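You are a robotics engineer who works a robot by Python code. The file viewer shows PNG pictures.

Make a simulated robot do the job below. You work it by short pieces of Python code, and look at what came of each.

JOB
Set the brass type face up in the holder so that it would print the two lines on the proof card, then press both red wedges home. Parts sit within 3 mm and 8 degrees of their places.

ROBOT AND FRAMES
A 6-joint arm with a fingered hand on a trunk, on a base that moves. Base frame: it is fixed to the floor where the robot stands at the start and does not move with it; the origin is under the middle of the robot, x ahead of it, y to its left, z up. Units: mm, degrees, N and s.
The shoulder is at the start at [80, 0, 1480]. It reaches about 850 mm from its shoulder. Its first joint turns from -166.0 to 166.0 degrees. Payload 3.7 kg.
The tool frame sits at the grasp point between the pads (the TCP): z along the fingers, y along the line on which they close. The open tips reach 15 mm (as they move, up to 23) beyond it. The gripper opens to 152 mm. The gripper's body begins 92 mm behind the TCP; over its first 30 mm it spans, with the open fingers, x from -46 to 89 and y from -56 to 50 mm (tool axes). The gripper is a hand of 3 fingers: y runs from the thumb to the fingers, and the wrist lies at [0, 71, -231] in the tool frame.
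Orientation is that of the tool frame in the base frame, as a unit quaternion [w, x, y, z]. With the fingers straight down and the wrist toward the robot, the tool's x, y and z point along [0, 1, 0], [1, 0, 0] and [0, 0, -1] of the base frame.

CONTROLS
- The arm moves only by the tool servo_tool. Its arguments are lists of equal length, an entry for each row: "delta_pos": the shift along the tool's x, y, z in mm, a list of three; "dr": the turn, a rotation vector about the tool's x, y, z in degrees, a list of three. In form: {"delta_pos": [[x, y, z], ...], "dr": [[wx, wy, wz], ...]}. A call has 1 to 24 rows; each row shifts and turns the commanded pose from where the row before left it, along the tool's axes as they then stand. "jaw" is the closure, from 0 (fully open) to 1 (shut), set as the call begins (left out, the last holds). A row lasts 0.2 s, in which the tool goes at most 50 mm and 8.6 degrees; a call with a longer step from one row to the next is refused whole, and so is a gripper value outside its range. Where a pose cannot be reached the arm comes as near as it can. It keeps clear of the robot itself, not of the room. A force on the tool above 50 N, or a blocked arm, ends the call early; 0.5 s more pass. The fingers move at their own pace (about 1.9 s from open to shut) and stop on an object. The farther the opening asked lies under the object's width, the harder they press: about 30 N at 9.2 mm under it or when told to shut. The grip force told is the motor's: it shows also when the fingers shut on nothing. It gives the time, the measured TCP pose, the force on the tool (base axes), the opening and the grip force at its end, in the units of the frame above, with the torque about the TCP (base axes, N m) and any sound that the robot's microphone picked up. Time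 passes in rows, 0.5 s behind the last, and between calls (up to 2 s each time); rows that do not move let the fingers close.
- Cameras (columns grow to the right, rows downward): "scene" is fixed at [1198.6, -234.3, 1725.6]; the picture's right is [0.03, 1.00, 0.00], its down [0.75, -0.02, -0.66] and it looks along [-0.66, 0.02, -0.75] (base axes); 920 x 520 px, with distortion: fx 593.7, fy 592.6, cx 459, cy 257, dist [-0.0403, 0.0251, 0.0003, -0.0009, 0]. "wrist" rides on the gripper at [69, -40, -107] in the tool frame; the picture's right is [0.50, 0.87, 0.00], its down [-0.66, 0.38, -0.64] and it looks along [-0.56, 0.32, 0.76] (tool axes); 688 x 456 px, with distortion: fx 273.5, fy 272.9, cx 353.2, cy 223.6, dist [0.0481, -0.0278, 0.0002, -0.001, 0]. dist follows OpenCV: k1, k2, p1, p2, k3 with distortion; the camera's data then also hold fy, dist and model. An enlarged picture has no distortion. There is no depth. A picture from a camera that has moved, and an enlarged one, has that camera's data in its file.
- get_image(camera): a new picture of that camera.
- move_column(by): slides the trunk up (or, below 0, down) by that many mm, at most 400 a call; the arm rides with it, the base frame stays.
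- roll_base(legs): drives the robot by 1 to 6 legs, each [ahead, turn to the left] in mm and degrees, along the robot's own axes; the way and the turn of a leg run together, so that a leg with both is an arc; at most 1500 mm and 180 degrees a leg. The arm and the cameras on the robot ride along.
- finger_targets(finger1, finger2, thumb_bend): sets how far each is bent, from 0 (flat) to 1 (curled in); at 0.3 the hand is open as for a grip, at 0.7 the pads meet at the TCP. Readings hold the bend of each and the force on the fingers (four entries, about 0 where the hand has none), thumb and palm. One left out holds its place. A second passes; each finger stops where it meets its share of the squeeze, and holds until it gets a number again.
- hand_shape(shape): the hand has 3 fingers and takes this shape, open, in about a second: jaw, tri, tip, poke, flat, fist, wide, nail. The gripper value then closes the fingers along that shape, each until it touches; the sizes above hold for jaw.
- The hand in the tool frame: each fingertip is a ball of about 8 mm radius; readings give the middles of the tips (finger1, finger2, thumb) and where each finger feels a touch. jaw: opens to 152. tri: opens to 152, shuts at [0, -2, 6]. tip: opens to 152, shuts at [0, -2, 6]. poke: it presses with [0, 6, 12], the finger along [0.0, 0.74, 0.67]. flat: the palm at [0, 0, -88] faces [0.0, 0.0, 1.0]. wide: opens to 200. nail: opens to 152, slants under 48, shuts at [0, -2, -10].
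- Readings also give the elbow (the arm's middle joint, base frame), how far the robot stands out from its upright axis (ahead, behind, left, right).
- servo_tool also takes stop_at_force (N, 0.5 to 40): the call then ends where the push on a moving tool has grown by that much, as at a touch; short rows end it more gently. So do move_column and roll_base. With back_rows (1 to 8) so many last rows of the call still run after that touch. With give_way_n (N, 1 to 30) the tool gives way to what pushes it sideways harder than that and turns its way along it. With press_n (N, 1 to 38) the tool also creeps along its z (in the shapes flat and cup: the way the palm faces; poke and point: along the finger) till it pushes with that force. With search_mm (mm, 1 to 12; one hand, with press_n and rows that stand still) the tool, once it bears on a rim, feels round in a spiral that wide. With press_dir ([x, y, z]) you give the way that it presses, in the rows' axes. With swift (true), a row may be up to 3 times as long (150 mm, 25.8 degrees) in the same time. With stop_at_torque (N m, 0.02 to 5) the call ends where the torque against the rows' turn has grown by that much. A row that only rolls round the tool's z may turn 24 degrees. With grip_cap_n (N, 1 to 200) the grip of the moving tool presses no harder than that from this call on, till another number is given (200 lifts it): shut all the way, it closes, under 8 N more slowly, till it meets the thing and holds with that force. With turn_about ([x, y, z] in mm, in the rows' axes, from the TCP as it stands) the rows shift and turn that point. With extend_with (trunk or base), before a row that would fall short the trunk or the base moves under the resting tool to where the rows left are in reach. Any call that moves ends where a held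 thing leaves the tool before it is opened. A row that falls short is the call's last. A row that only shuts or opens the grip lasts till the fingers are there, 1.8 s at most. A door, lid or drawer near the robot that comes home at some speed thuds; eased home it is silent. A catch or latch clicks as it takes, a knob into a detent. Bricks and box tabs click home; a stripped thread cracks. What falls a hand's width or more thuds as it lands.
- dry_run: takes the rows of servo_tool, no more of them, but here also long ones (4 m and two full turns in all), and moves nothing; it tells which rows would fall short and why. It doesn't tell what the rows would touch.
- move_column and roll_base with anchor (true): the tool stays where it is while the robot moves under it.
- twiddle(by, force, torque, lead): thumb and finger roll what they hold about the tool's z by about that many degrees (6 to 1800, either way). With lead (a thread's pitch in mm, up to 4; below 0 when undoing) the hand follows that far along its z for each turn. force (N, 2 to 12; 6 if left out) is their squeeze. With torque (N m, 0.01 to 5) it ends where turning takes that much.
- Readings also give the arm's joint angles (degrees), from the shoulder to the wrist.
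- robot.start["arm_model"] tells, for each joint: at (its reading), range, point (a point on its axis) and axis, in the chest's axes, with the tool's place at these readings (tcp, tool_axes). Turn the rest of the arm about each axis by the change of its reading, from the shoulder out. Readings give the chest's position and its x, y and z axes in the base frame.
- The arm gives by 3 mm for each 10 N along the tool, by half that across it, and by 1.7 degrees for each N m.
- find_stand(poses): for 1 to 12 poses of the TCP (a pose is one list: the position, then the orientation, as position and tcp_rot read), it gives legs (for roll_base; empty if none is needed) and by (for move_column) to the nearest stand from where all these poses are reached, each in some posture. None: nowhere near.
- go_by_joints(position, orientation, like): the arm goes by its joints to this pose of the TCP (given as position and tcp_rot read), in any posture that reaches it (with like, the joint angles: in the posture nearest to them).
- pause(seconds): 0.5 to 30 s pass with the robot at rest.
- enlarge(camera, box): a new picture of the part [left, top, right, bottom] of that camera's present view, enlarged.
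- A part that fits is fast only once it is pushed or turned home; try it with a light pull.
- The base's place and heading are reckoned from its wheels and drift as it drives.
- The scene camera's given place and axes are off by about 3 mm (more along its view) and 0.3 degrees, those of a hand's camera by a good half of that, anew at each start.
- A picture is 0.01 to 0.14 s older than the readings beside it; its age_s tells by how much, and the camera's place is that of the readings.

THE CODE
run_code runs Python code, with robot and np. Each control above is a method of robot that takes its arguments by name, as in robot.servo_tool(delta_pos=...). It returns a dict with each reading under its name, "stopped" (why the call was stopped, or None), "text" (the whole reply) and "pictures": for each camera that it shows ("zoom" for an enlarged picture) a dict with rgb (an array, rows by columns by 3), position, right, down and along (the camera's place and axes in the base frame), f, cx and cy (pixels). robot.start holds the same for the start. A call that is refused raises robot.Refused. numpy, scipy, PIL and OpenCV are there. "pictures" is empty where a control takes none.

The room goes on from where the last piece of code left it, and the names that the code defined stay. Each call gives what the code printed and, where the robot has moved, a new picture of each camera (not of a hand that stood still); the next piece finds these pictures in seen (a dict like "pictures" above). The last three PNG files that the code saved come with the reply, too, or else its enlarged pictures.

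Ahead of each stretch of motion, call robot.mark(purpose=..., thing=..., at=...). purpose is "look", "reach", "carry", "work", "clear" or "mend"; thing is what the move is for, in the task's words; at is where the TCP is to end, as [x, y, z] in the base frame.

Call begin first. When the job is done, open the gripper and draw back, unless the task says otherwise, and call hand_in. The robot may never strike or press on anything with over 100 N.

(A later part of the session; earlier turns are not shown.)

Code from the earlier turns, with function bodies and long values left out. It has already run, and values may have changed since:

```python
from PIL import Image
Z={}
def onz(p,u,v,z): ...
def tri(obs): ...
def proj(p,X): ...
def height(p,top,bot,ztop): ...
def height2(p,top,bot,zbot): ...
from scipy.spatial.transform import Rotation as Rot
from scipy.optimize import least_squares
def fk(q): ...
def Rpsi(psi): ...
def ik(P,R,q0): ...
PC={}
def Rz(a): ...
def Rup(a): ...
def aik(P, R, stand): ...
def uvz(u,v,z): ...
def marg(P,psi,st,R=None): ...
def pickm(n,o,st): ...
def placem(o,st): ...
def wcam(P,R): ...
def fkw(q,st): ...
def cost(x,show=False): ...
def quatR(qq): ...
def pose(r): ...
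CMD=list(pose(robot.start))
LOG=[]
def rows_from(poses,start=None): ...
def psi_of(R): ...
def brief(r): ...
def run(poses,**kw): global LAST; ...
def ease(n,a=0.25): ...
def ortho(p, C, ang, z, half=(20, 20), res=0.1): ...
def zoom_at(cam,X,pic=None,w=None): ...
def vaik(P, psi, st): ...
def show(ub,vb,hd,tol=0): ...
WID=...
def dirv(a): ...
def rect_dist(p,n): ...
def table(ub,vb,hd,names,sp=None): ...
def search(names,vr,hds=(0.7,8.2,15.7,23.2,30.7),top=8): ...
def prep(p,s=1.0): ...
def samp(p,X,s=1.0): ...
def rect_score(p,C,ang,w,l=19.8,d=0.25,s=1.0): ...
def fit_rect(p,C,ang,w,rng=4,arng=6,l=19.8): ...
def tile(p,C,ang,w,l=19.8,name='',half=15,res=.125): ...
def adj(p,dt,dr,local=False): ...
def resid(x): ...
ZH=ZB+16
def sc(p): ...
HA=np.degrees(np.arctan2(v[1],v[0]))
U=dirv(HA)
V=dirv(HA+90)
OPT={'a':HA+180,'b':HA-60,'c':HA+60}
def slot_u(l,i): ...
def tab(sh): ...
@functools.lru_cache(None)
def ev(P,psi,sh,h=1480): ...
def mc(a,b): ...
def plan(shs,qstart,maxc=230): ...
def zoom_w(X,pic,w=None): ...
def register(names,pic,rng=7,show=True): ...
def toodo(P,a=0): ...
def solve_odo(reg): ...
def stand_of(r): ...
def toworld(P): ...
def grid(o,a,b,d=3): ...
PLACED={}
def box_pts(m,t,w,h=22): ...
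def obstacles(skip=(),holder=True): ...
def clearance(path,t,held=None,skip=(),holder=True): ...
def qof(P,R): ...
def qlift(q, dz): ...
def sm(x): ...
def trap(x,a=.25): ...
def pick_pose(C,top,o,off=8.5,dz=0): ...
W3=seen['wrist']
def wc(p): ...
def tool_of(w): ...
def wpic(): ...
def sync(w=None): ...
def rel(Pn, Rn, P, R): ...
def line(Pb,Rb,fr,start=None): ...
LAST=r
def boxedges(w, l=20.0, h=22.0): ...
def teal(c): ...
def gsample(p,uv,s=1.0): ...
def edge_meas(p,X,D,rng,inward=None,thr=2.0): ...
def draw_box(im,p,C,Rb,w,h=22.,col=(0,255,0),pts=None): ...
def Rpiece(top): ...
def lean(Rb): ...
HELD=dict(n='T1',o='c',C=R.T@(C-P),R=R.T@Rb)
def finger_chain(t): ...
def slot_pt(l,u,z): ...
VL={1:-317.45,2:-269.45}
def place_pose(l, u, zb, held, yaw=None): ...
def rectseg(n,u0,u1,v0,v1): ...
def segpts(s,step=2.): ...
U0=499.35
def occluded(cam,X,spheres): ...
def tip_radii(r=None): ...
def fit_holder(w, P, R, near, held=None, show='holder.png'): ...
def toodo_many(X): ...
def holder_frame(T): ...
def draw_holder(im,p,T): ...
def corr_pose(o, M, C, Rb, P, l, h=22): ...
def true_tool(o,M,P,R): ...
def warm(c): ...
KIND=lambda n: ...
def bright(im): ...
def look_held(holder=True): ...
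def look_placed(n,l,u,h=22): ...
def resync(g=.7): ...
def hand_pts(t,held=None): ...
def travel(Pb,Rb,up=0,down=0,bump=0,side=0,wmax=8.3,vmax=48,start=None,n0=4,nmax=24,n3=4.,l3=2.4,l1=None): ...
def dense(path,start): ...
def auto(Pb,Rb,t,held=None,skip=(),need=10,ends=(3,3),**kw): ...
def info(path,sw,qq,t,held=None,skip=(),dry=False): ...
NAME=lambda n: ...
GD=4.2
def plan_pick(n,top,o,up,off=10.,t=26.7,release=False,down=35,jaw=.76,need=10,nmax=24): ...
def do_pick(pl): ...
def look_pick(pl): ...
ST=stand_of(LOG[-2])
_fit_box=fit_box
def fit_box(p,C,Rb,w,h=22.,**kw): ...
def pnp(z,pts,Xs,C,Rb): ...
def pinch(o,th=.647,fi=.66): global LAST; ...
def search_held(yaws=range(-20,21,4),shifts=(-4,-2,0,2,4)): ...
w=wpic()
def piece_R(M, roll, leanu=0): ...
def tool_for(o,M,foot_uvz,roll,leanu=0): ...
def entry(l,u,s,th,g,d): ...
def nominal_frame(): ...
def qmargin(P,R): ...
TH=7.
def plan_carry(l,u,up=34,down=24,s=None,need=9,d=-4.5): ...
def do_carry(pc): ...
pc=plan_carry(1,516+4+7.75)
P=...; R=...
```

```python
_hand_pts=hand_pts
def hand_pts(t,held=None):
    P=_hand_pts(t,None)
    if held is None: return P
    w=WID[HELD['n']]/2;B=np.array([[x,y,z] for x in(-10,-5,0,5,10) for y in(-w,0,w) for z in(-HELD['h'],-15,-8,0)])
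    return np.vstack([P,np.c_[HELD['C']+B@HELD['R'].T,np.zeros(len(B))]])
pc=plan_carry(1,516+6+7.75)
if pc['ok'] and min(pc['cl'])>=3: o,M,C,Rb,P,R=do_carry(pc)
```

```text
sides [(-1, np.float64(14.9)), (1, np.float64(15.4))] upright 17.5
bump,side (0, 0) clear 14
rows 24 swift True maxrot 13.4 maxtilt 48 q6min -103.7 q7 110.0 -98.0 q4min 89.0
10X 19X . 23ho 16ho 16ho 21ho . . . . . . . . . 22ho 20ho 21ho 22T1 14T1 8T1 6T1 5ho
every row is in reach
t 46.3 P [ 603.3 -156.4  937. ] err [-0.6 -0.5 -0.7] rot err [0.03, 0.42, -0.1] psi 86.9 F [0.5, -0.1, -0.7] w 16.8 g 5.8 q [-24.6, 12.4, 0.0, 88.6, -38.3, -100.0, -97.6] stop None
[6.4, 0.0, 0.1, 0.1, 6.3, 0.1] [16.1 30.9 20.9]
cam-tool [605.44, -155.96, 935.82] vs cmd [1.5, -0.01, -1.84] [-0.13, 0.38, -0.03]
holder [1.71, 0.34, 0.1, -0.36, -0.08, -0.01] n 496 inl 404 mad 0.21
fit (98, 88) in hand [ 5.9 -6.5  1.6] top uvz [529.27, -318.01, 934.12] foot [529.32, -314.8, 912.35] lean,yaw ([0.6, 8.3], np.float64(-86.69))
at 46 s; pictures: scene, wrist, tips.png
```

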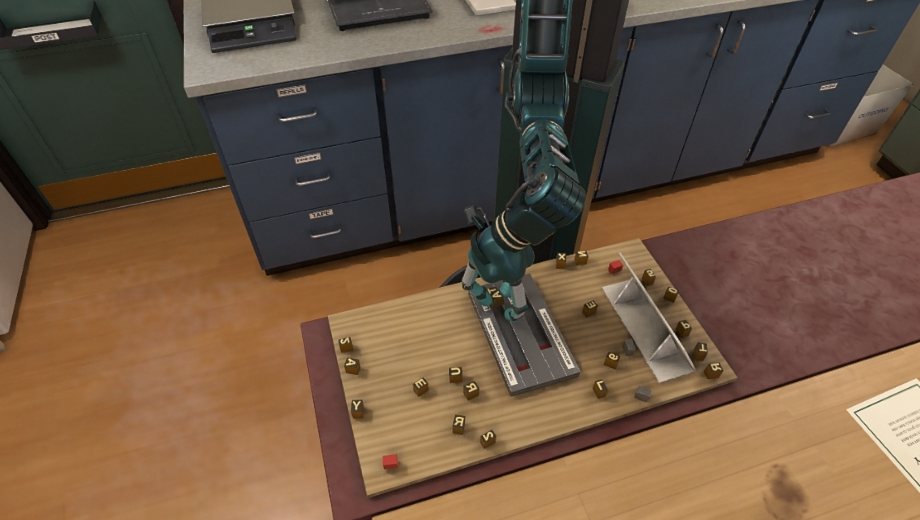

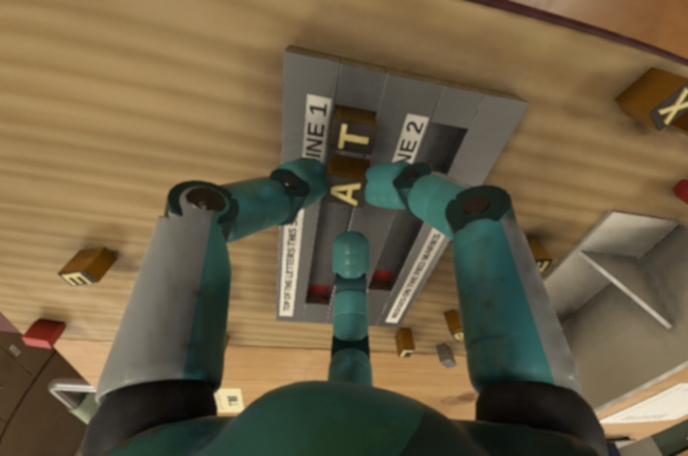

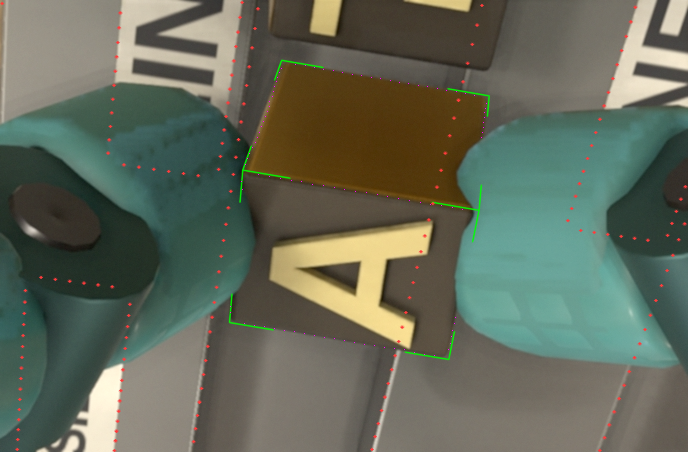

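```python
ROWEND={1:U0+14.35,2:U0}
def insert_path(o,M,C,Rb,P,R,l,s,uend,over=1.0,u=None):
    foot=M.T@(C+Rb@[0,0,-HELD['h']]-o);u=foot[0] if u is None else u;th=float(np.clip(-s*lean(M.T@Rb)[0][1],6.5,8.5))
    d0=ZH-(foot[2]-10*np.sin(np.radians(th)))
    # lowest foot height at which the fingertips clear the holder
    Pt,Rt=tool_for(o,M,[u,VL[l],900],0);low=min((M.T@(Pt+Rt@np.array(t)-o))[2] for t in LAST['fingertips'])-8.3
    zf=max(ZH-10+1.2,900+ZH+1.0-low);hi=20*np.sin(np.radians(th))
    seq=[(entry(l,u,s,th,1.6,min(d0+1.2,-1.2)),s*th),(entry(l,u,s,th,1.6,.2),s*th),(entry(l,u,s,th,1.3,hi-1.0),s*th),(entry(l,u,s,th,.3,hi-.55),s*th),(entry(l,u,s,th,-.2,hi+.1),s*th),(entry(l,u,s,th,-.1,hi+1.6),s*th)]
    ue=uend-over
    seq+=[(entry(l,u,s,4.5,.3,5.6),s*4.5),([u+(ue-u)*.1,VL[l],zf+1],s*1.5),([u+(ue-u)*.4,VL[l],zf],0),([u+(ue-u)*.75,VL[l],zf],0),([ue+.4,VL[l],zf],0),([ue,VL[l],zf],0)]
    path=[]
    for f,ro in seq: path.append(rel(*tool_for(o,M,f,ro),P,R))
    print('zf',round(zf,1),'slide',round(u-ue,1),'qmargin',round(min(qmargin(*p) for p in path),1));return path
def do_insert(l,s,over=1.0,force=6):
    global o,M,C,Rb,P,R
    w_=WID[HELD['n']];path=insert_path(o,M,C,Rb,P,R,l,s,ROWEND[l]+w_/2,over)
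    r=run(path,stop_at_force=force);print(r['finger forces'],np.round(tip_radii(),1))
    o,M,C,Rb,P,R=look_held();print('wanted u',ROWEND[l]+w_/2)
do_insert(1,pc['s'])
```

```text
zf 901.8 slide 8.9 qmargin 13.3
t 49.1 P [ 596.5 -158.9  924.1] err [ 0.9 -0.9 -2.6] rot err [0.42, 0.22, 0.31] psi 84.0 F [1.2, -0.2, 0.1] w 16.6 g 6.7 q [-28.9, 10.1, 0.0, 87.2, -45.5, -99.6, -89.0] stop None
[7.0, 0.4, 0.0, 0.0, 6.8, 0.0] [16.  30.9 20.9]
cam-tool [597.21, -157.99, 925.43] vs cmd [1.6, 0.04, -1.22] [0.52, 0.17, 0.18]
holder [1.34, 0.54, 0.96, -0.15, -0.11, -0.01] n 458 inl 366 mad 0.2
fit (84, 55) in hand [ 6.  -6.7  1.2] top uvz [520.73, -317.91, 923.87] foot [521.28, -315.24, 902.04] lean,yaw ([1.9, 6.8], np.float64(-86.34))
wanted u 521.45
at 49 s; pictures: scene, wrist, tips.png
```

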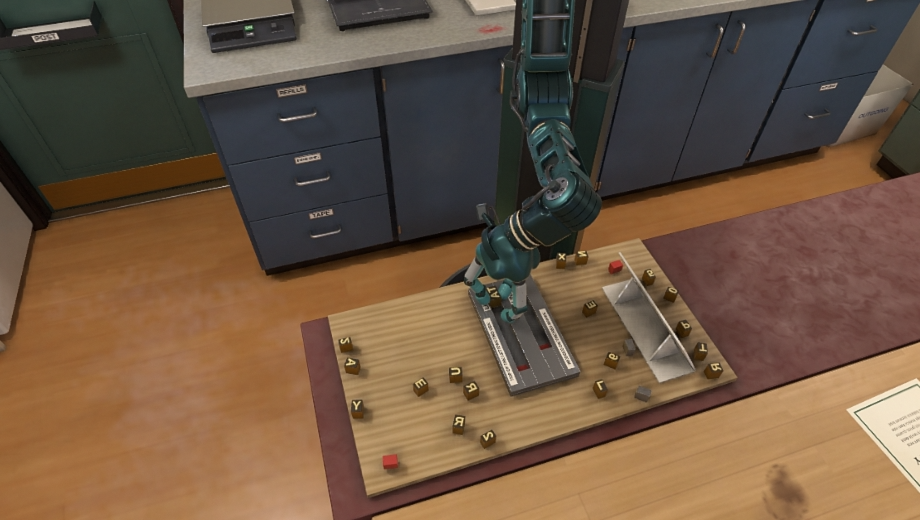

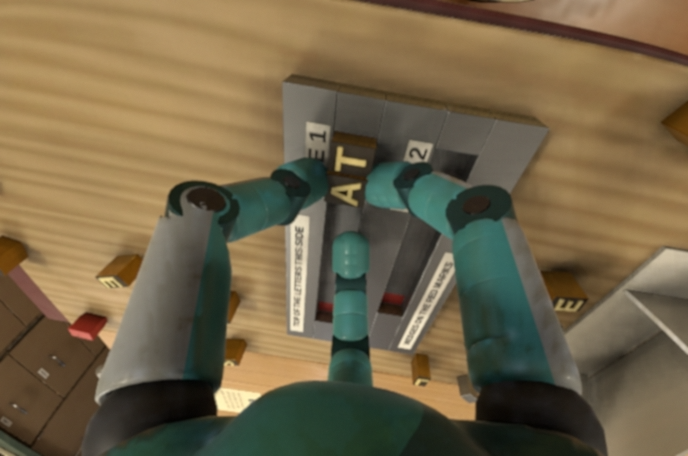

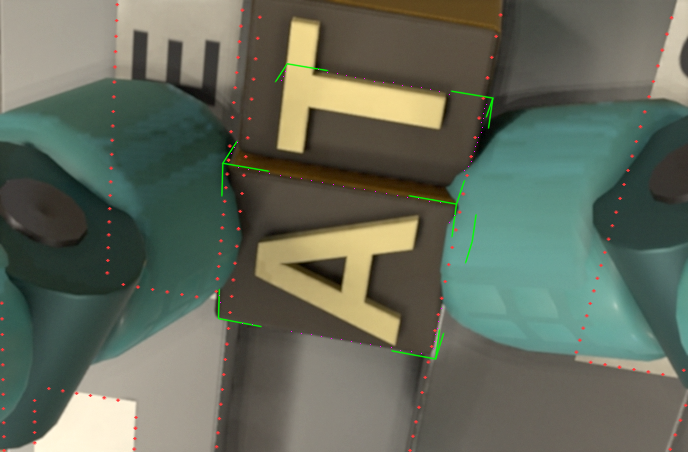

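```python
def finger_chain(t):
    k=np.clip((t-27)/57,0,1);return [(t,7,9.5),(t+11-12*k,-11-4*k,11),(t+25-35*k,-40-8*k,12.5),(40,-92,13)]
def placed(l):
    n=HELD['n'];PLACED[n]=(uvz(ROWEND[l]+WID[n]/2,VL[l],ZH-10+HELD['h']),HA-90);ROWEND[l]+=WID[n]
PLACED['T1']=(uvz(U0+7.2,VL[1],ZH+12),HA-90);placed(1)
for t in (50,54,58,62):
    C,a=toodo(PC['X'][0],PC['X'][1]+180);print(t,clearance([pick_pose(C,a,'a',9.5,2)],t,skip=('X',)),clearance([pick_pose(C,a,'a',9.5,-3)],t,skip=('X',)))
```

```text
50 [(3, 'N')] [(3, 'N')]
54 [(7, 'N')] [(7, 'N')]
58 [(8, 'W2')] [(7, 'W2')]
62 [(5, 'W2')] [(4, 'W2')]
at 49 s; pictures: none, as the robot has not moved
```

```python
def plan_pick(n,top,o,up,off=9.5,t=26.7,release=False,down=35,need=10,nmax=24,pre=(.4,1.5)):
    resync();C,a=toodo(PC[n][0],top);Pg,Rg=pick_pose(C,a,o,off,6.2-GD);jaw=round((84-t)/75.4,3)
    pre=[(CMD[0]+[0,0,dz],CMD[1]) for dz in pre] if release else []
    path,sw,qq=auto(Pg,Rg,t,up=up,down=down,start=pre[-1] if pre else None,nmax=nmax-len(pre),need=need,ends=(3 if up else 1,3))
    path=pre+path;ok,cl=info(path,sw,qq,t);return dict(n=n,top=top,o=o,path=path,sw=sw,ok=ok,cl=cl[len(pre):],Pg=Pg,jaw=jaw,off=off,rel=release)
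def do_pick(pl):
    robot.mark(purpose='reach',thing=NAME(pl['n']),at=pl['Pg'].round().tolist())
    r=run(pl['path'],swift=pl['sw'],jaw=pl['jaw']);print(r['fingertips'],r['bend'],r['finger forces']);return look_pick(pl)
def look_holder():
    p=sc(robot.enlarge(camera='scene',box=[448,272,601,358])['pictures']['zoom']);p2=sc(robot.enlarge(camera='scene',box=[458,305,611,391])['pictures']['zoom'])
    a=ortho(p,uvz(540,-293.45,0),HA-90,ZH+12,(50,45),.16);b=ortho(p2,uvz(635,-293.45,0),HA-90,ZH+12,(45,45),.16)
    Image.fromarray(bright(np.hstack([b,a]))).save('holder.png')
pl=plan_pick('X',PC['X'][1]+180,'a',up=26,t=57,release=True)
if pl['ok'] and min(pl['cl'])>=3: do_pick(pl);look_holder()
```

```text
bump,side (12, 0) clear 10
rows 24 swift True maxrot 13.5 maxtilt 46 q6min -103.8 q7 -91.0 99.0 q4min 89.0
-2ho -1ho 8ho 21ho 20ho 16ho 10A2 13ho 11ho 11ho 12ho 12ho 12ho 11ho 10ho 19ho . 24ho . 22N 20N 13N 10N 9W2
every row is in reach
t 55.5 P [498.3 -26.7 916.7] err [-1.2 -0.8  0.8] rot err [-0.1, 0.24, 0.02] psi -97.6 F [0.4, -0.3, 0.0] w 101.4 g 0.0 q [-23.1, -8.4, 0.0, 108.3, 40.0, -95.7, 98.8] stop None
[[50.4, 29.1, 5.1], [-50.4, 28.1, 6.1], [0.4, -57.2, 5.9]] [0.44, 0.44, 0.43] [0.0, 0.0, 0.1, 0.0, 0.1, 0.0]
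cam-tool [498.9, -25.87, 916.6] vs cmd [-0.61, 0.06, 0.7] [-0.08, 0.12, 0.15]
rect [-0.5  0.4  0. ] [15.89, 19.97, 5.87] box (180, 121) yaw err 0.4 off 8.37 side 1.12 top in tool z 1.21
at 56 s; pictures: scene, wrist, pick.png, holder.png
```

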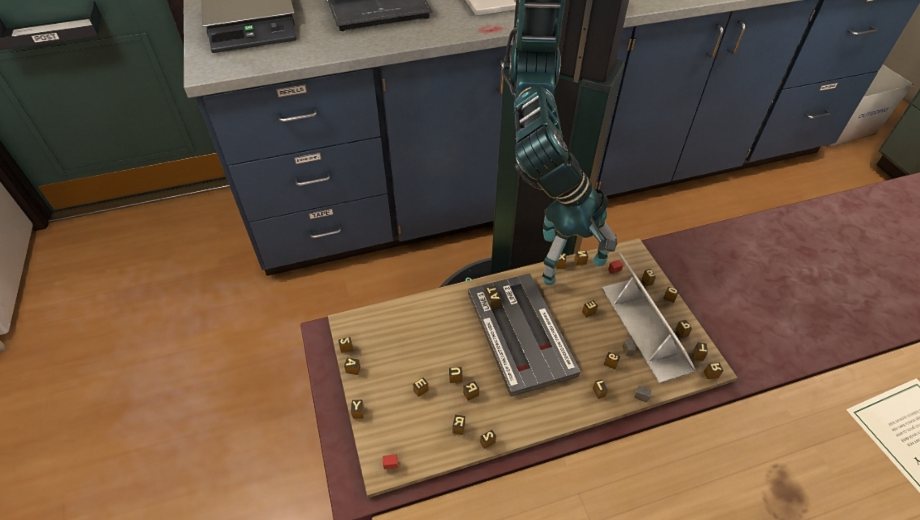

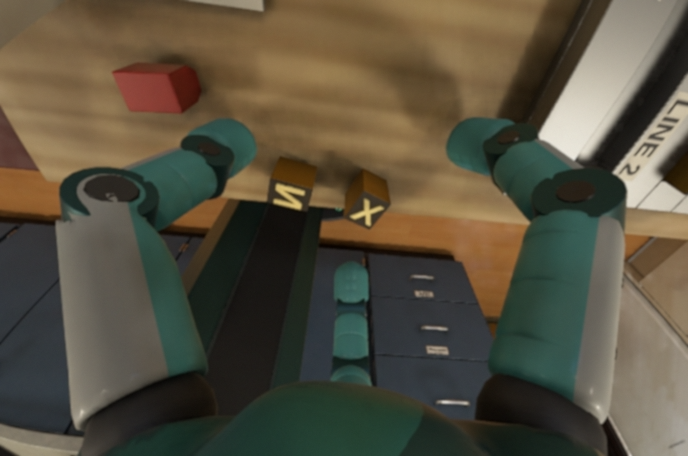

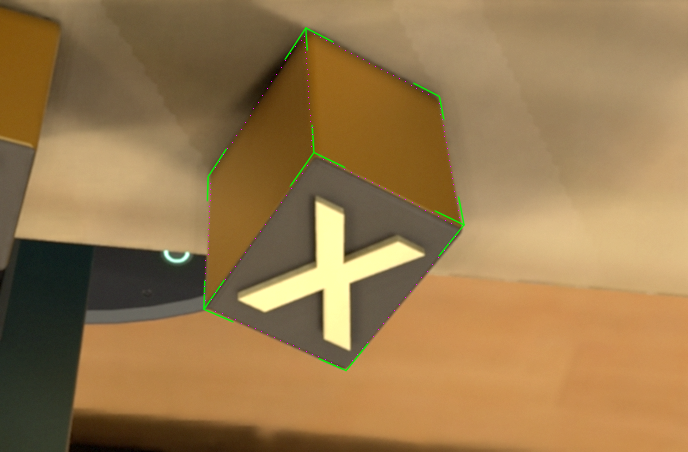

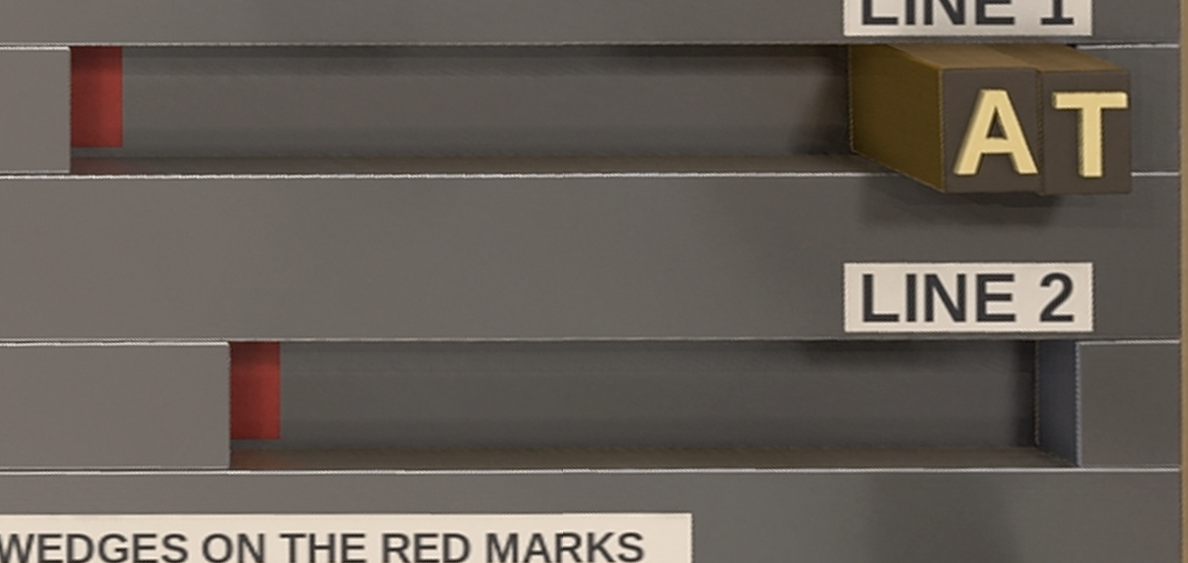

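```python
def glyph_view(n,C,a,name='glyph.png'):
    w=wpic();z=zoom_w(C,w,115);t=ortho(z,C,a,C[2]+1.0,(10,11),.04);Image.fromarray(t).save(name)
    g=t.astype(float).sum(-1);m=g>(np.percentile(g[60:-60,100:-100],97)+np.percentile(g[60:-60,100:-100],10))/2;m[:65]=0;m[-65:]=0;m[:,:65]=0;m[:,-65:]=0
    ys=np.where(m.sum(1)>15)[0];print('glyph rows',(ys[0]*.04-11).round(2),(ys[-1]*.04-11).round(2),[(np.ptp(np.where(m[y])[0])*.04).round(2) for y in (ys[0]+8,ys[-1]-8)])
w=wpic();P,R=tool_of(w);glyph_view('X',P+R@HELD['C'],lean(R@HELD['R'])[1])
r=pinch('a')
C,Rb,P,R=search_held()
```

```text
glyph rows -6.36 6.84 [np.float64(11.32), np.float64(12.0)]
t 56.8 bend [0.62, 0.63, 0.45] forces [0.0, 0.0, 0.0, 0.0, 0.0, 0.0] tips [[18.9, 10.7, 7.4], [-18.5, 10.4, 5.6], [0.4, -57.2, 5.9]] [21.7 21.2 57.2] touch None g 0.2 F [-0.1, 0.6, -0.7] None
fit (139, 104) in hand [1.5 7.9 0.6] [499.4 -34.  916.3] lean ([0.1, 0.5], np.float64(-7.59)) turned -0.6
at 57 s; pictures: scene, wrist, glyph.png, tips.png
```

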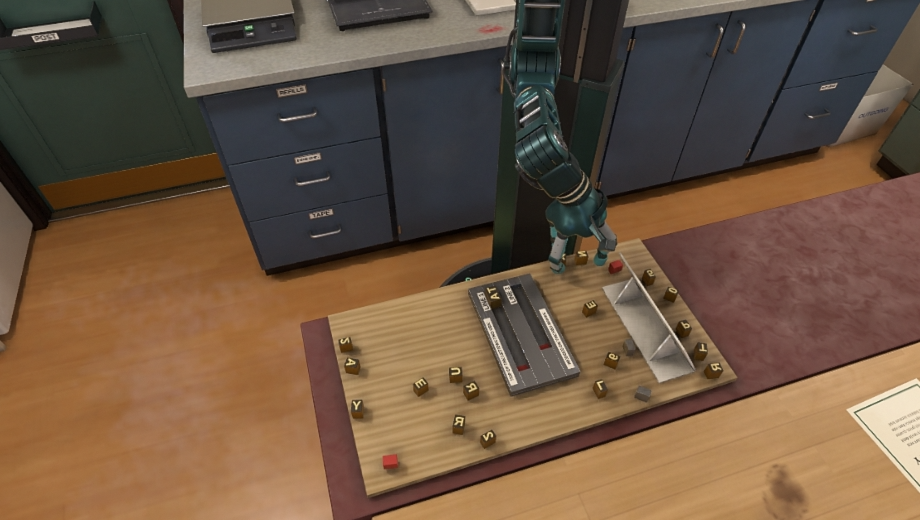

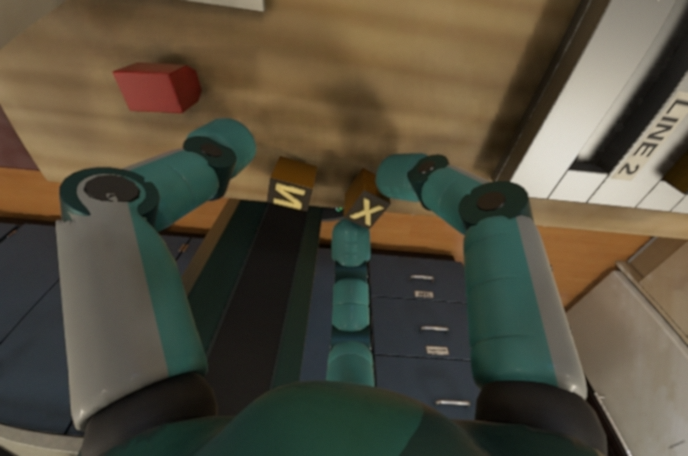

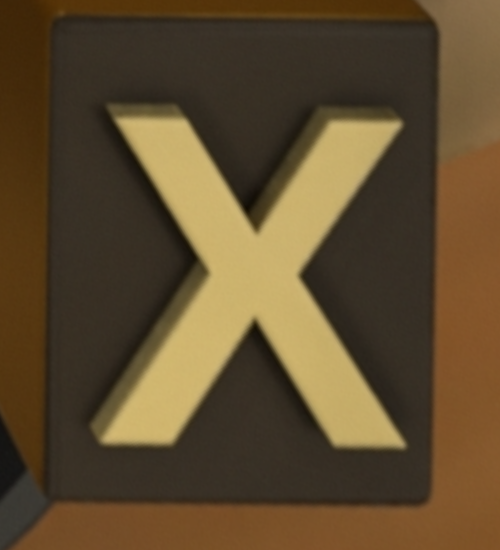

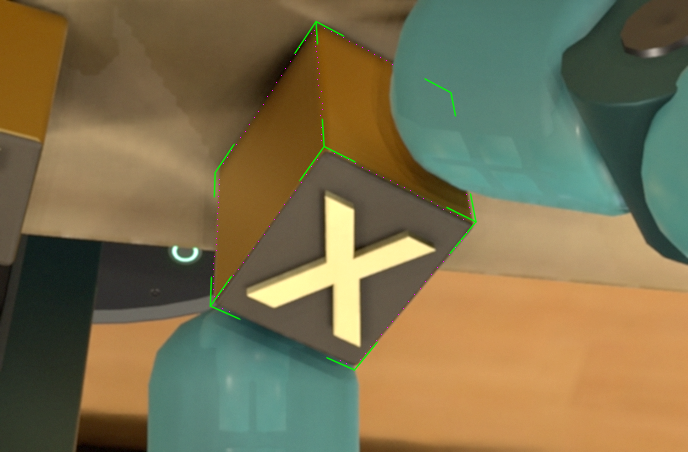

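```python
def fit_box(p,C,Rb,w,h=22.,**kw): s=HELD.get('sc',1.);return _fit_box(p,C,Rb,(w-.35)*s,h*s,19.65*s,**kw)
WID['X']=15.88
HELD['sc']=1.0
w=wpic();P,R=tool_of(w);z=zoom_w(P+R@HELD['C']-[0,0,6],w,125)
C,Rb,q,pts=fit_box(z,P+R@HELD['C'],R@HELD['R'],WID['X'],prior=(3,.5),rngs=(5,3,3));HELD['sc']=(z['position'][2]-913.7)/(z['position'][2]-C[2]);print(C,HELD['sc'])
HELD['C']=R.T@(z['position']+(C-z['position'])*HELD['sc']-P)
def wait(s=.5):
    global LAST
    r=robot.pause(seconds=s);LAST=r;LOG.append(r);print('t',r['time'],'bend',r['bend'],'forces',r['finger forces'],'tips',r['fingertips'],np.round(tip_radii(),1),'touch',r.get('touch'),'g',r['finger_force']);return r
wait(.7)
C,Rb,P,R=search_held()
```

```text
[498.8 -34.4 915.3] 1.0148144500508118
t 57.5 bend [0.65, 0.64, 0.45] forces [5.1, 4.7, 0.0, 0.0, 0.0, 0.1] tips [[16.0, 8.8, 8.1], [-16.6, 9.9, 6.7], [0.4, -57.2, 5.9]] [18.3 19.3 57.2] touch [[10.3, 9.4, 6.7], [-11.3, 8.9, 7.3], None] g 4.8
fit (122, 106) in hand [-1.9  7.9  3.5] [496.3 -34.2 913.4] lean ([0.2, -0.2], np.float64(-3.54)) turned 4.1
at 57 s; pictures: scene, wrist, tips.png
```

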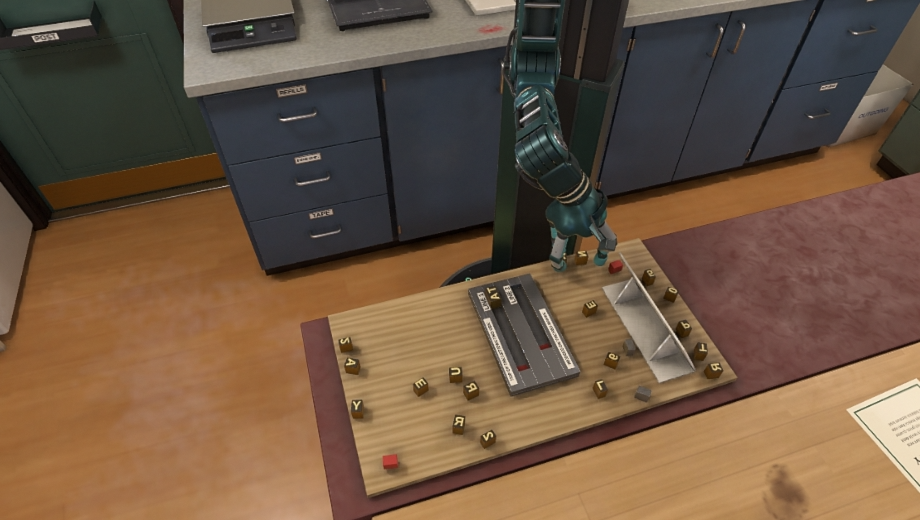

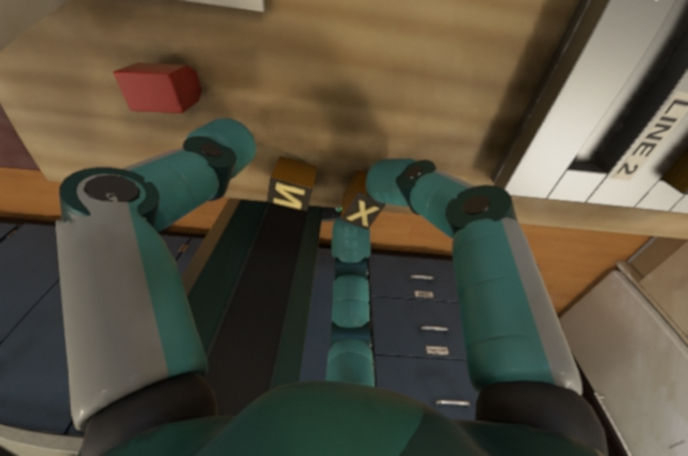

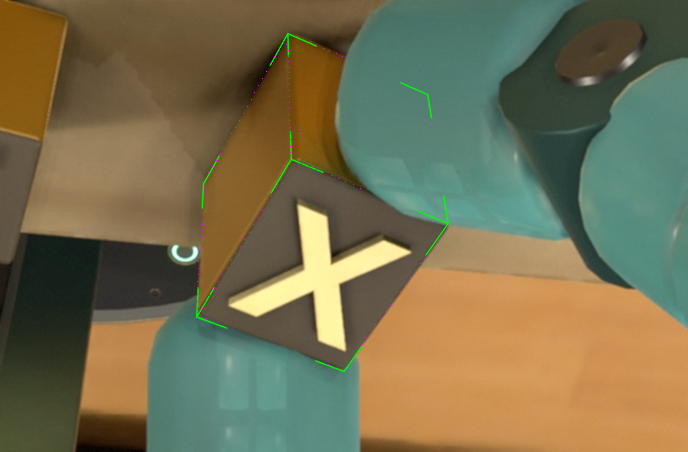

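```python
w=wpic();P,R=tool_of(w)
REG=register(['N','W2'],w,3);print([REG[n][1][0] for n in REG])
solve_odo(REG)
T,x=fit_holder(w,P,R,toodo(uvz(510,-240,908))[0]);print(T(PC['X'][0]),T(PC['N'][0]),T(PC['W2'][0]))
```

```text
N [0.4 0.3 0. ] 0.3 [14.57, 20.13, 5.08]
W2 [-0.3  1.2  0. ] 0.0 [13.63, 20.09, 4.82]
[array([492.7,   3. , 913.9]), array([515.9,  63. , 911.9])]
[0.46, 4.31, -1.9, 0.95] [-0. -0.  0.  0.]
holder [-0.63, -2.54, -2.0, -0.31, -0.01, 0.22] n 205 inl 151 mad 0.27
[[497.4 -38.1 911.6]] [[491.3  -0.  911.4]] [[514.9  59.2 909.1]]
at 57 s; pictures: tiles.png
```

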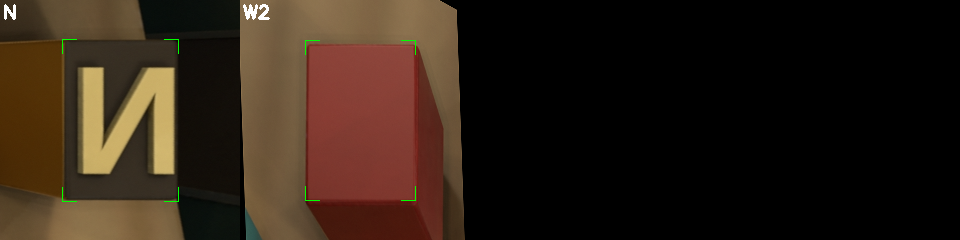

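```python
HELD['sc']=1.006;C,Rb,P,R=search_held()
TH=8.5;GE=1.9
def insert_path(o,M,C,Rb,P,R,l,s,uend,over=1.0,u=None):
    foot=M.T@(C+Rb@[0,0,-HELD['h']]-o);u=foot[0] if u is None else u;th=float(np.clip(-s*lean(M.T@Rb)[0][1],8,9.5))
    d0=ZH-(foot[2]-10*np.sin(np.radians(th)))
    Pt,Rt=tool_for(o,M,[u,VL[l],900],0);low=min((M.T@(Pt+Rt@np.array(t)-o))[2] for t in LAST['fingertips'])-8.3
    zf=max(ZH-10+1.2,900+ZH+1.0-low);hi=20*np.sin(np.radians(th))
    seq=[(entry(l,u,s,th,GE,min(d0+1.2,-1.2)),s*th),(entry(l,u,s,th,GE,.3),s*th),(entry(l,u,s,th,GE-.3,hi-1.2),s*th),(entry(l,u,s,th,.3,hi-.7),s*th),(entry(l,u,s,th,-.3,hi),s*th),(entry(l,u,s,th-1,-.1,hi+1.5),s*(th-1))]
    ue=uend-over
    seq+=[(entry(l,u,s,4.5,.3,min(5.8,ZH-zf)),s*4.5),([u+(ue-u)*.1,VL[l],zf+.8],s*1.5),([u+(ue-u)*.4,VL[l],zf],0),([u+(ue-u)*.75,VL[l],zf],0),([ue+.4,VL[l],zf],0),([ue,VL[l],zf],0)]
    path=[rel(*tool_for(o,M,f,ro),P,R) for f,ro in seq]
    print('zf',round(zf,1),'slide',round(u-ue,1),'qmargin',round(min(qmargin(*p) for p in path),1));return path
def plan_carry(l,u=None,up=34,down=24,s=None,need=9,d=-4.5,gap=6):
    resync();o,M=nominal_frame();c=[];u=u or ROWEND[l]+gap+WID[HELD['n']]/2
    for s_ in ((-1,1) if s is None else (s,)):
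        Ph,Rh=tool_for(o,M,entry(l,u,s_,TH,GE,d),s_*TH);c.append((min(qmargin(Ph,Rh),qmargin(Ph+[0,0,15],Rh),7)-.2*np.degrees(np.arccos(-Rh[2,2])),s_,Ph,Rh))
    print('sides',[(x[1],round(qmargin(x[2],x[3]),1)) for x in c],'upright',round(qmargin(*tool_for(o,M,[u,VL[l],900],0)),1));_,s,Ph,Rh=max(c,key=lambda x:x[0]);t=tip_radii()
    path,sw,qq=auto(Ph,Rh,t,held=HELD['C'],skip=(HELD['n'],),up=up,down=down,need=need,ends=(3,3))
    ok,cl=info(path,sw,qq,t,HELD['C'],(HELD['n'],));return dict(l=l,u=u,s=s,path=path,sw=sw,ok=ok,cl=cl)
pc=plan_carry(1)
if pc['ok'] and min(pc['cl'])>=3: o,M,C,Rb,P,R=do_carry(pc)
```

```text
fit (121, 99) in hand [-1.3  7.5  2.5] [496.9 -33.9 914.4] lean ([0.3, -0.4], np.float64(-3.54)) turned 0.0
sides [(-1, np.float64(24.0)), (1, np.float64(19.3))] upright 23.3
bump,side (0, 0) clear 12
rows 17 swift False maxrot 7.8 maxtilt 8 q6min -100.6 q7 100.0 153.0 q4min 102.0
9N 16N 22N 20ca 19ca 23ho 17ho 16ho 16ho 18ho 17A2 14A2 15A2 13A2 7A2 6A2 5ho
every row is in reach
t 61.2 P [ 618.3 -156.3  937.1] err [ 0.6 -0.6 -1.2] rot err [-0.1, -0.1, 0.05] psi -168.2 F [0.1, -0.1, -0.2] w 52.9 g 5.9 q [-15.7, 1.4, 0.0, 102.0, 10.3, -63.8, 152.2] stop None
[6.2, 6.3, 0.0, 0.1, 0.0, 0.1] [17.1 20.  57.2]
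cam-tool [619.87, -155.69, 937.7] vs cmd [2.17, 0.03, -0.65] [-0.14, -0.16, 0.21]
holder [0.94, 1.02, 0.31, -0.1, -0.11, 0.11] n 579 inl 514 mad 0.25
fit (114, 82) in hand [-1.2  7.2  3.8] top uvz [544.33, -317.19, 933.52] foot [543.57, -320.22, 911.74] lean,yaw ([-1.8, -7.9], np.float64(-91.03))
at 61 s; pictures: scene, wrist, tips.png
```

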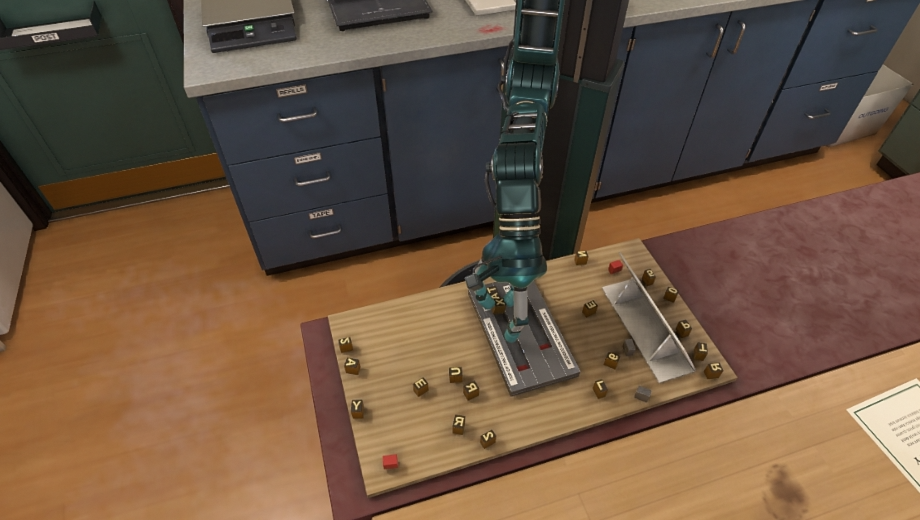

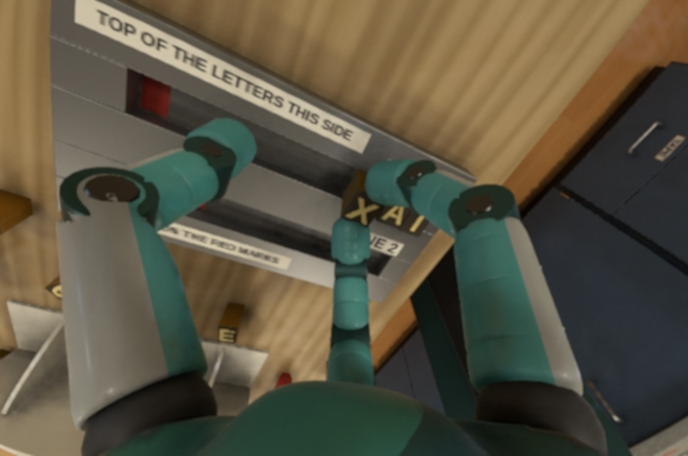

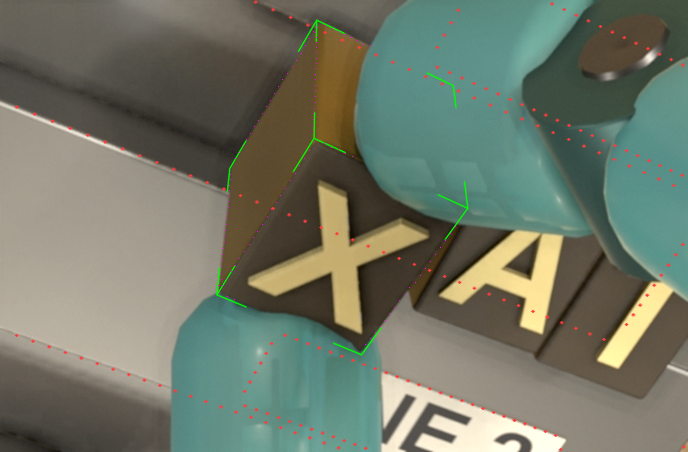

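```python
do_insert(1,pc['s'])
```

```text
zf 899.2 slide 7.4 qmargin 21.6
t 63.8 P [ 611.1 -156.5  926.1] err [1.2 2.1 0. ] rot err [-0.04, -0.25, -0.07] psi -167.2 F [3.4, 1.0, 0.4] w 53.9 g 4.5 q [-8.9, 1.6, 0.0, 99.2, 22.4, -65.2, 145.8] stop None
[4.1, 4.7, 0.0, 0.0, 0.0, 0.0] [20.2 18.5 57.2]
cam-tool [611.14, -157.17, 924.86] vs cmd [1.21, 1.48, -1.21] [-0.12, -0.05, 0.05]
holder [-0.05, 0.78, -0.26, -0.05, -0.15, 0.04] n 502 inl 380 mad 0.33
fit (96, 79) in hand [1.6 5.8 0.9] top uvz [537.86, -318.69, 924.13] foot [538.48, -319.75, 902.16] lean,yaw ([1.6, -2.8], np.float64(-89.53))
wanted u 537.1400000000001
at 64 s; pictures: scene, wrist, tips.png
```

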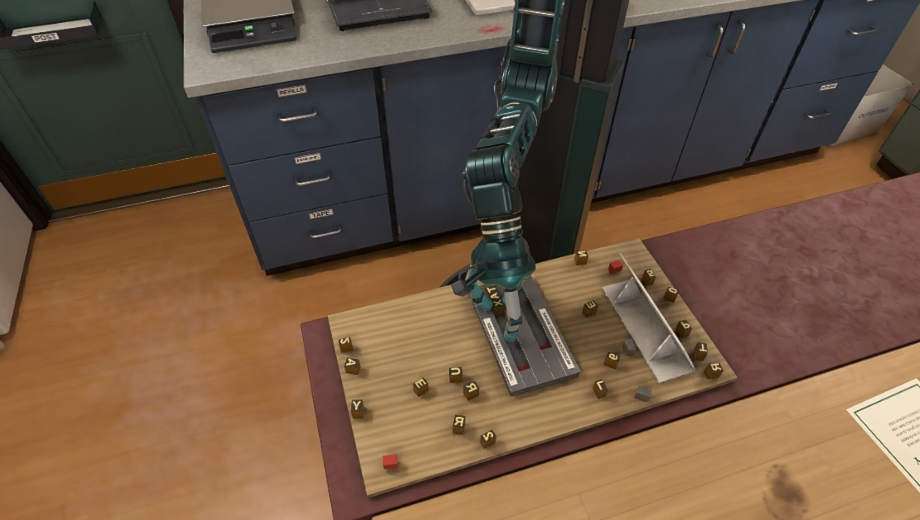

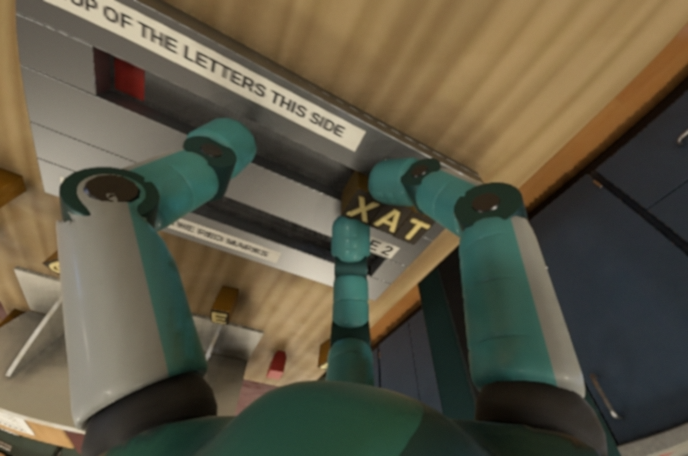

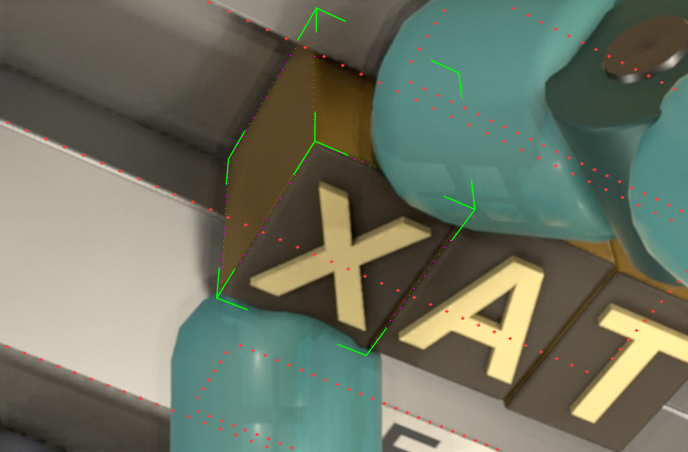

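```python
placed(1)
def scan(n,top,o,ts=(24,25.5,27,32,40,48,56,64),offs=(7.5,9.5,11)):
    C,a=toodo(PC[n][0],top)
    for off in offs:
        out=[]
        for t in ts:
            ps=[pick_pose(C,a,o,off,2+dz) for dz in (0,8,16,26,36)];out.append((t,min(clearance(ps,t,skip=(n,)))))
        print(n,o,off,'qm',round(qmargin(*pick_pose(C,a,o,off,2)),1),round(qmargin(*pick_pose(C,a,o,off,37)),1),out)
scan('G1',PC['G1'][1]+180,'a');scan('G2',PC['G2'][1]+180,'a',offs=(9.5,))
```

```text
G1 a 7.5 qm 21.1 13.6 [(24, (-4, 'card')), (25.5, (-5, 'card')), (27, (-6, 'card')), (32, (-7, 'card')), (40, (-9, 'card')), (48, (-10, 'card')), (56, (-11, 'card')), (64, (-12, 'card'))]
G1 a 9.5 qm 21.1 13.7 [(24, (-2, 'card')), (25.5, (-3, 'card')), (27, (-4, 'card')), (32, (-5, 'card')), (40, (-7, 'card')), (48, (-8, 'card')), (56, (-10, 'card')), (64, (-11, 'card'))]
G1 a 11 qm 21.1 13.7 [(24, (-1, 'card')), (25.5, (-2, 'card')), (27, (-3, 'card')), (32, (-4, 'card')), (40, (-6, 'card')), (48, (-7, 'card')), (56, (-9, 'card')), (64, (-11, 'card'))]
G2 a 9.5 qm 8.2 36.3 [(24, (20, 'card')), (25.5, (19, 'n6')), (27, (18, 'n6')), (32, (15, 'n6')), (40, (10, 'n6')), (48, (5, 'n6')), (56, (1, 'n6')), (64, (-2, 'n6'))]
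at 64 s; pictures: none, as the robot has not moved
```

```python
P3,R3_=tool_of(W3);sh=sc(Z['hand'])
def fpt(al,r,c,z): a=np.radians(al);return np.array([r*np.cos(a)-c*np.sin(a),r*np.sin(a)+c*np.cos(a),z])
for nm,obs in dict(PIP=[('w',270,1,(183,194)),('w',30,-1,(500,198)),('s',150,-1,(232,187)),('s',270,1,(514,192))],DIP=[('w',270,1,(277,177)),('w',30,-1,(437,162)),('s',150,-1,(247,260)),('s',270,1,(455,262))]).items():
    def f(x):
        out=[]
        for k,al,sg,uv in obs:
            X=P3+R3_@fpt(al,x[0],sg*x[1],x[2])
            out.append((proj(wc(W3),X)[0]-uv) if k=='w' else (proj(sh,toworld(X)+[x[3],x[4],0])[0]-uv)/3)
        return np.r_[np.concatenate(out),x[3]/1,x[4]/1]
    s=least_squares(f,[45,11,-30,0,0]);print(nm,s.x,s.fun)
C,a=toodo(PC['G1'][0],PC['G1'][1]+180);print(PC['G1'][0]@U,PC['G1'][0]@V)
tree,lab=obstacles(('G1',))
for dz in (0,10,20,30):
    Pg,Rg=pick_pose(C,a,'a',10,2+dz);hp=hand_pts(25);X=toworld(Pg+hp[:,:3]@Rg.T);d,i=tree.query(X);d-=hp[:,3]
    for k in (np.argmin(d[:21]),21+np.argmin(d[21:42]),42+np.argmin(d[42:63]),63,64): q=tree.data[i[k]];print(dz,hp[k],round(d[k],1),lab[i[k]],np.array([q@U,q@V,q[2]]))
```

```text
PIP [ 55.   14.2 -48.6  -0.6  -0.4] [ 7.8  2.1  7.6 -1.5 -1.4 -0.3  1.9  1.  -0.6 -0.4]
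DIP [ 40.7   8.1 -12.1  -0.9  -1.1] [-6.5 -7.6 -6.   7.6  1.2 -0.2  0.   1.3 -0.9 -1.1]
672.1000905688686 -138.15350386828962
0 [ 39.   22.5 -66.   12.8] 0.4 card [ 635.5 -106.   979. ]
0 [-21.7  12.5   7.    9.5] 13.0 card [ 693.2 -120.   895. ]
0 [ -0.  -30.5  -2.   10.2] -0.1 n6 [ 675.1 -179.8  914. ]
0 [   0.    0. -135.   58.] 23.1 card [ 671.3 -106.   979. ]
0 [  69.  -40. -112.   22.] 61.6 card [ 596.7 -106.   979. ]
10 [ 40.4  23.3 -57.3  12.7] -0.4 card [ 635.5 -106.   979. ]
10 [-40.4  23.3 -57.3  12.7] 13.4 card [ 713.1 -106.   979. ]
10 [ -0.  -25.    7.    9.5] 2.2 n6 [ 675.1 -179.8  914. ]
10 [   0.    0. -135.   58.] 31.8 card [ 671.3 -106.   979. ]
10 [  69.  -40. -112.   22.] 67.6 card [ 596.7 -106.   979. ]
20 [ 41.9  24.2 -48.7  12.6] -1.1 card [ 632.5 -106.   979. ]
20 [-43.3  25.  -40.   12.5] 13.0 card [ 716.1 -106.   979. ]
20 [ -0.  -25.    7.    9.5] 7.4 n6 [ 675.1 -179.8  914. ]
20 [   0.    0. -135.   58.] 40.8 card [ 671.3 -106.   979. ]
20 [  69.  -40. -112.   22.] 74.2 card [ 596.7 -106.   979. ]
30 [ 43.3  25.  -40.   12.5] -1.6 card [ 632.5 -106.   979. ]
30 [-43.3  25.  -40.   12.5] 12.7 card [ 716.1 -106.   979. ]
30 [ -0.  -25.    7.    9.5] 15.7 n6 [ 675.1 -179.8  914. ]
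30 [   0.    0. -135.   58.] 49.9 card [ 671.3 -106.   979. ]
30 [  69.  -40. -112.   22.] 81.3 card [ 596.7 -106.   979. ]
at 64 s; pictures: none, as the robot has not moved
```

```python
def finger_chain(t):
    k=np.clip((t-27)/57,0,1);c=np.clip(27-t,0,30);return [(t,6.5,9.5),(t+13-14*k+.15*c,-12-3*k,11.5),(t+28-38*k+.45*c,-48,12.5),(40,-92,12.5)]
def pick_pose(C,top,o,off=9.5,dz=0,tilt=0,yaw=0):
    # tilt>0: the hand leans toward the idle finger; turned about the pinch point
    P=np.array(C)+off*dirv(top+90)+[0,0,dz];R=Rpsi(OPT[o]+top+90-HA);piv=np.array(C)+[0,0,dz-6.2]
    Q=Rot.from_rotvec(-np.radians(tilt)*dirv(top)).as_matrix()@Rz(np.radians(yaw))
    return piv+Q@(P-piv),Q@R
C,a=toodo(PC['G1'][0],PC['G1'][1]+180);res=[]
for t3 in (None,13):
  for tilt in (0,4,8,11):
    for yaw in (-8,-4,0,4,8):
        for off in (8,9.5,11):
            t=(24.5,24.5,t3 or 24.5);Pg,Rg=pick_pose(C,a,'a',off,2,tilt,yaw)
            cl=clearance([(Pg-Rg[:,2]*dz,Rg) for dz in (0,8,16,26,36)],t,skip=('G1',));res.append((min(cl)[0],t3,tilt,yaw,off,cl))
res.sort(key=lambda r:-r[0]+r[2]*.1+abs(r[3])*.05)
for r in [r for r in res if r[1] is None][:4]+[r for r in res if r[1]][:10]: print(r)
```

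```text
(4, None, 11, -8, 11, [(6, 'n6'), (4, 'card'), (4, 'card'), (7, 'card'), (11, 'card')])
(3, None, 8, -4, 11, [(3, 'n6'), (3, 'n6'), (3, 'card'), (6, 'card'), (9, 'card')])
(3, None, 11, -4, 11, [(3, 'n6'), (3, 'n6'), (3, 'n6'), (8, 'n6'), (13, 'card')])
(2, None, 8, -4, 9.5, [(2, 'n6'), (2, 'card'), (2, 'card'), (5, 'card'), (8, 'card')])
(4, 13, 11, -8, 11, [(4, 'n6'), (4, 'card'), (4, 'card'), (7, 'card'), (11, 'card')])
(2, 13, 8, -4, 9.5, [(2, 'n6'), (2, 'card'), (2, 'card'), (5, 'card'), (8, 'card')])
(2, 13, 8, -4, 11, [(2, 'n6'), (4, 'card'), (3, 'card'), (6, 'card'), (9, 'card')])
(2, 13, 11, -4, 8, [(2, 'n6'), (4, 'card'), (4, 'card'), (7, 'card'), (10, 'card')])
(2, 13, 11, -4, 9.5, [(2, 'n6'), (4, 'n6'), (5, 'card'), (9, 'card'), (12, 'card')])
(2, 13, 11, -4, 11, [(2, 'n6'), (4, 'n6'), (7, 'card'), (10, 'card'), (13, 'card')])
(1, 13, 4, 0, 11, [(1, 'n6'), (2, 'card'), (1, 'card'), (3, 'card'), (7, 'card')])
(2, 13, 11, -8, 9.5, [(4, 'card'), (2, 'card'), (3, 'card'), (6, 'card'), (9, 'card')])
(1, 13, 8, 0, 8, [(1, 'n6'), (4, 'card'), (3, 'card'), (6, 'card'), (9, 'card')])
(0, 13, 0, 8, 9.5, [(0, 'n6'), (2, 'card'), (1, 'card'), (3, 'card'), (5, 'card')])
at 64 s; pictures: none, as the robot has not moved
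```

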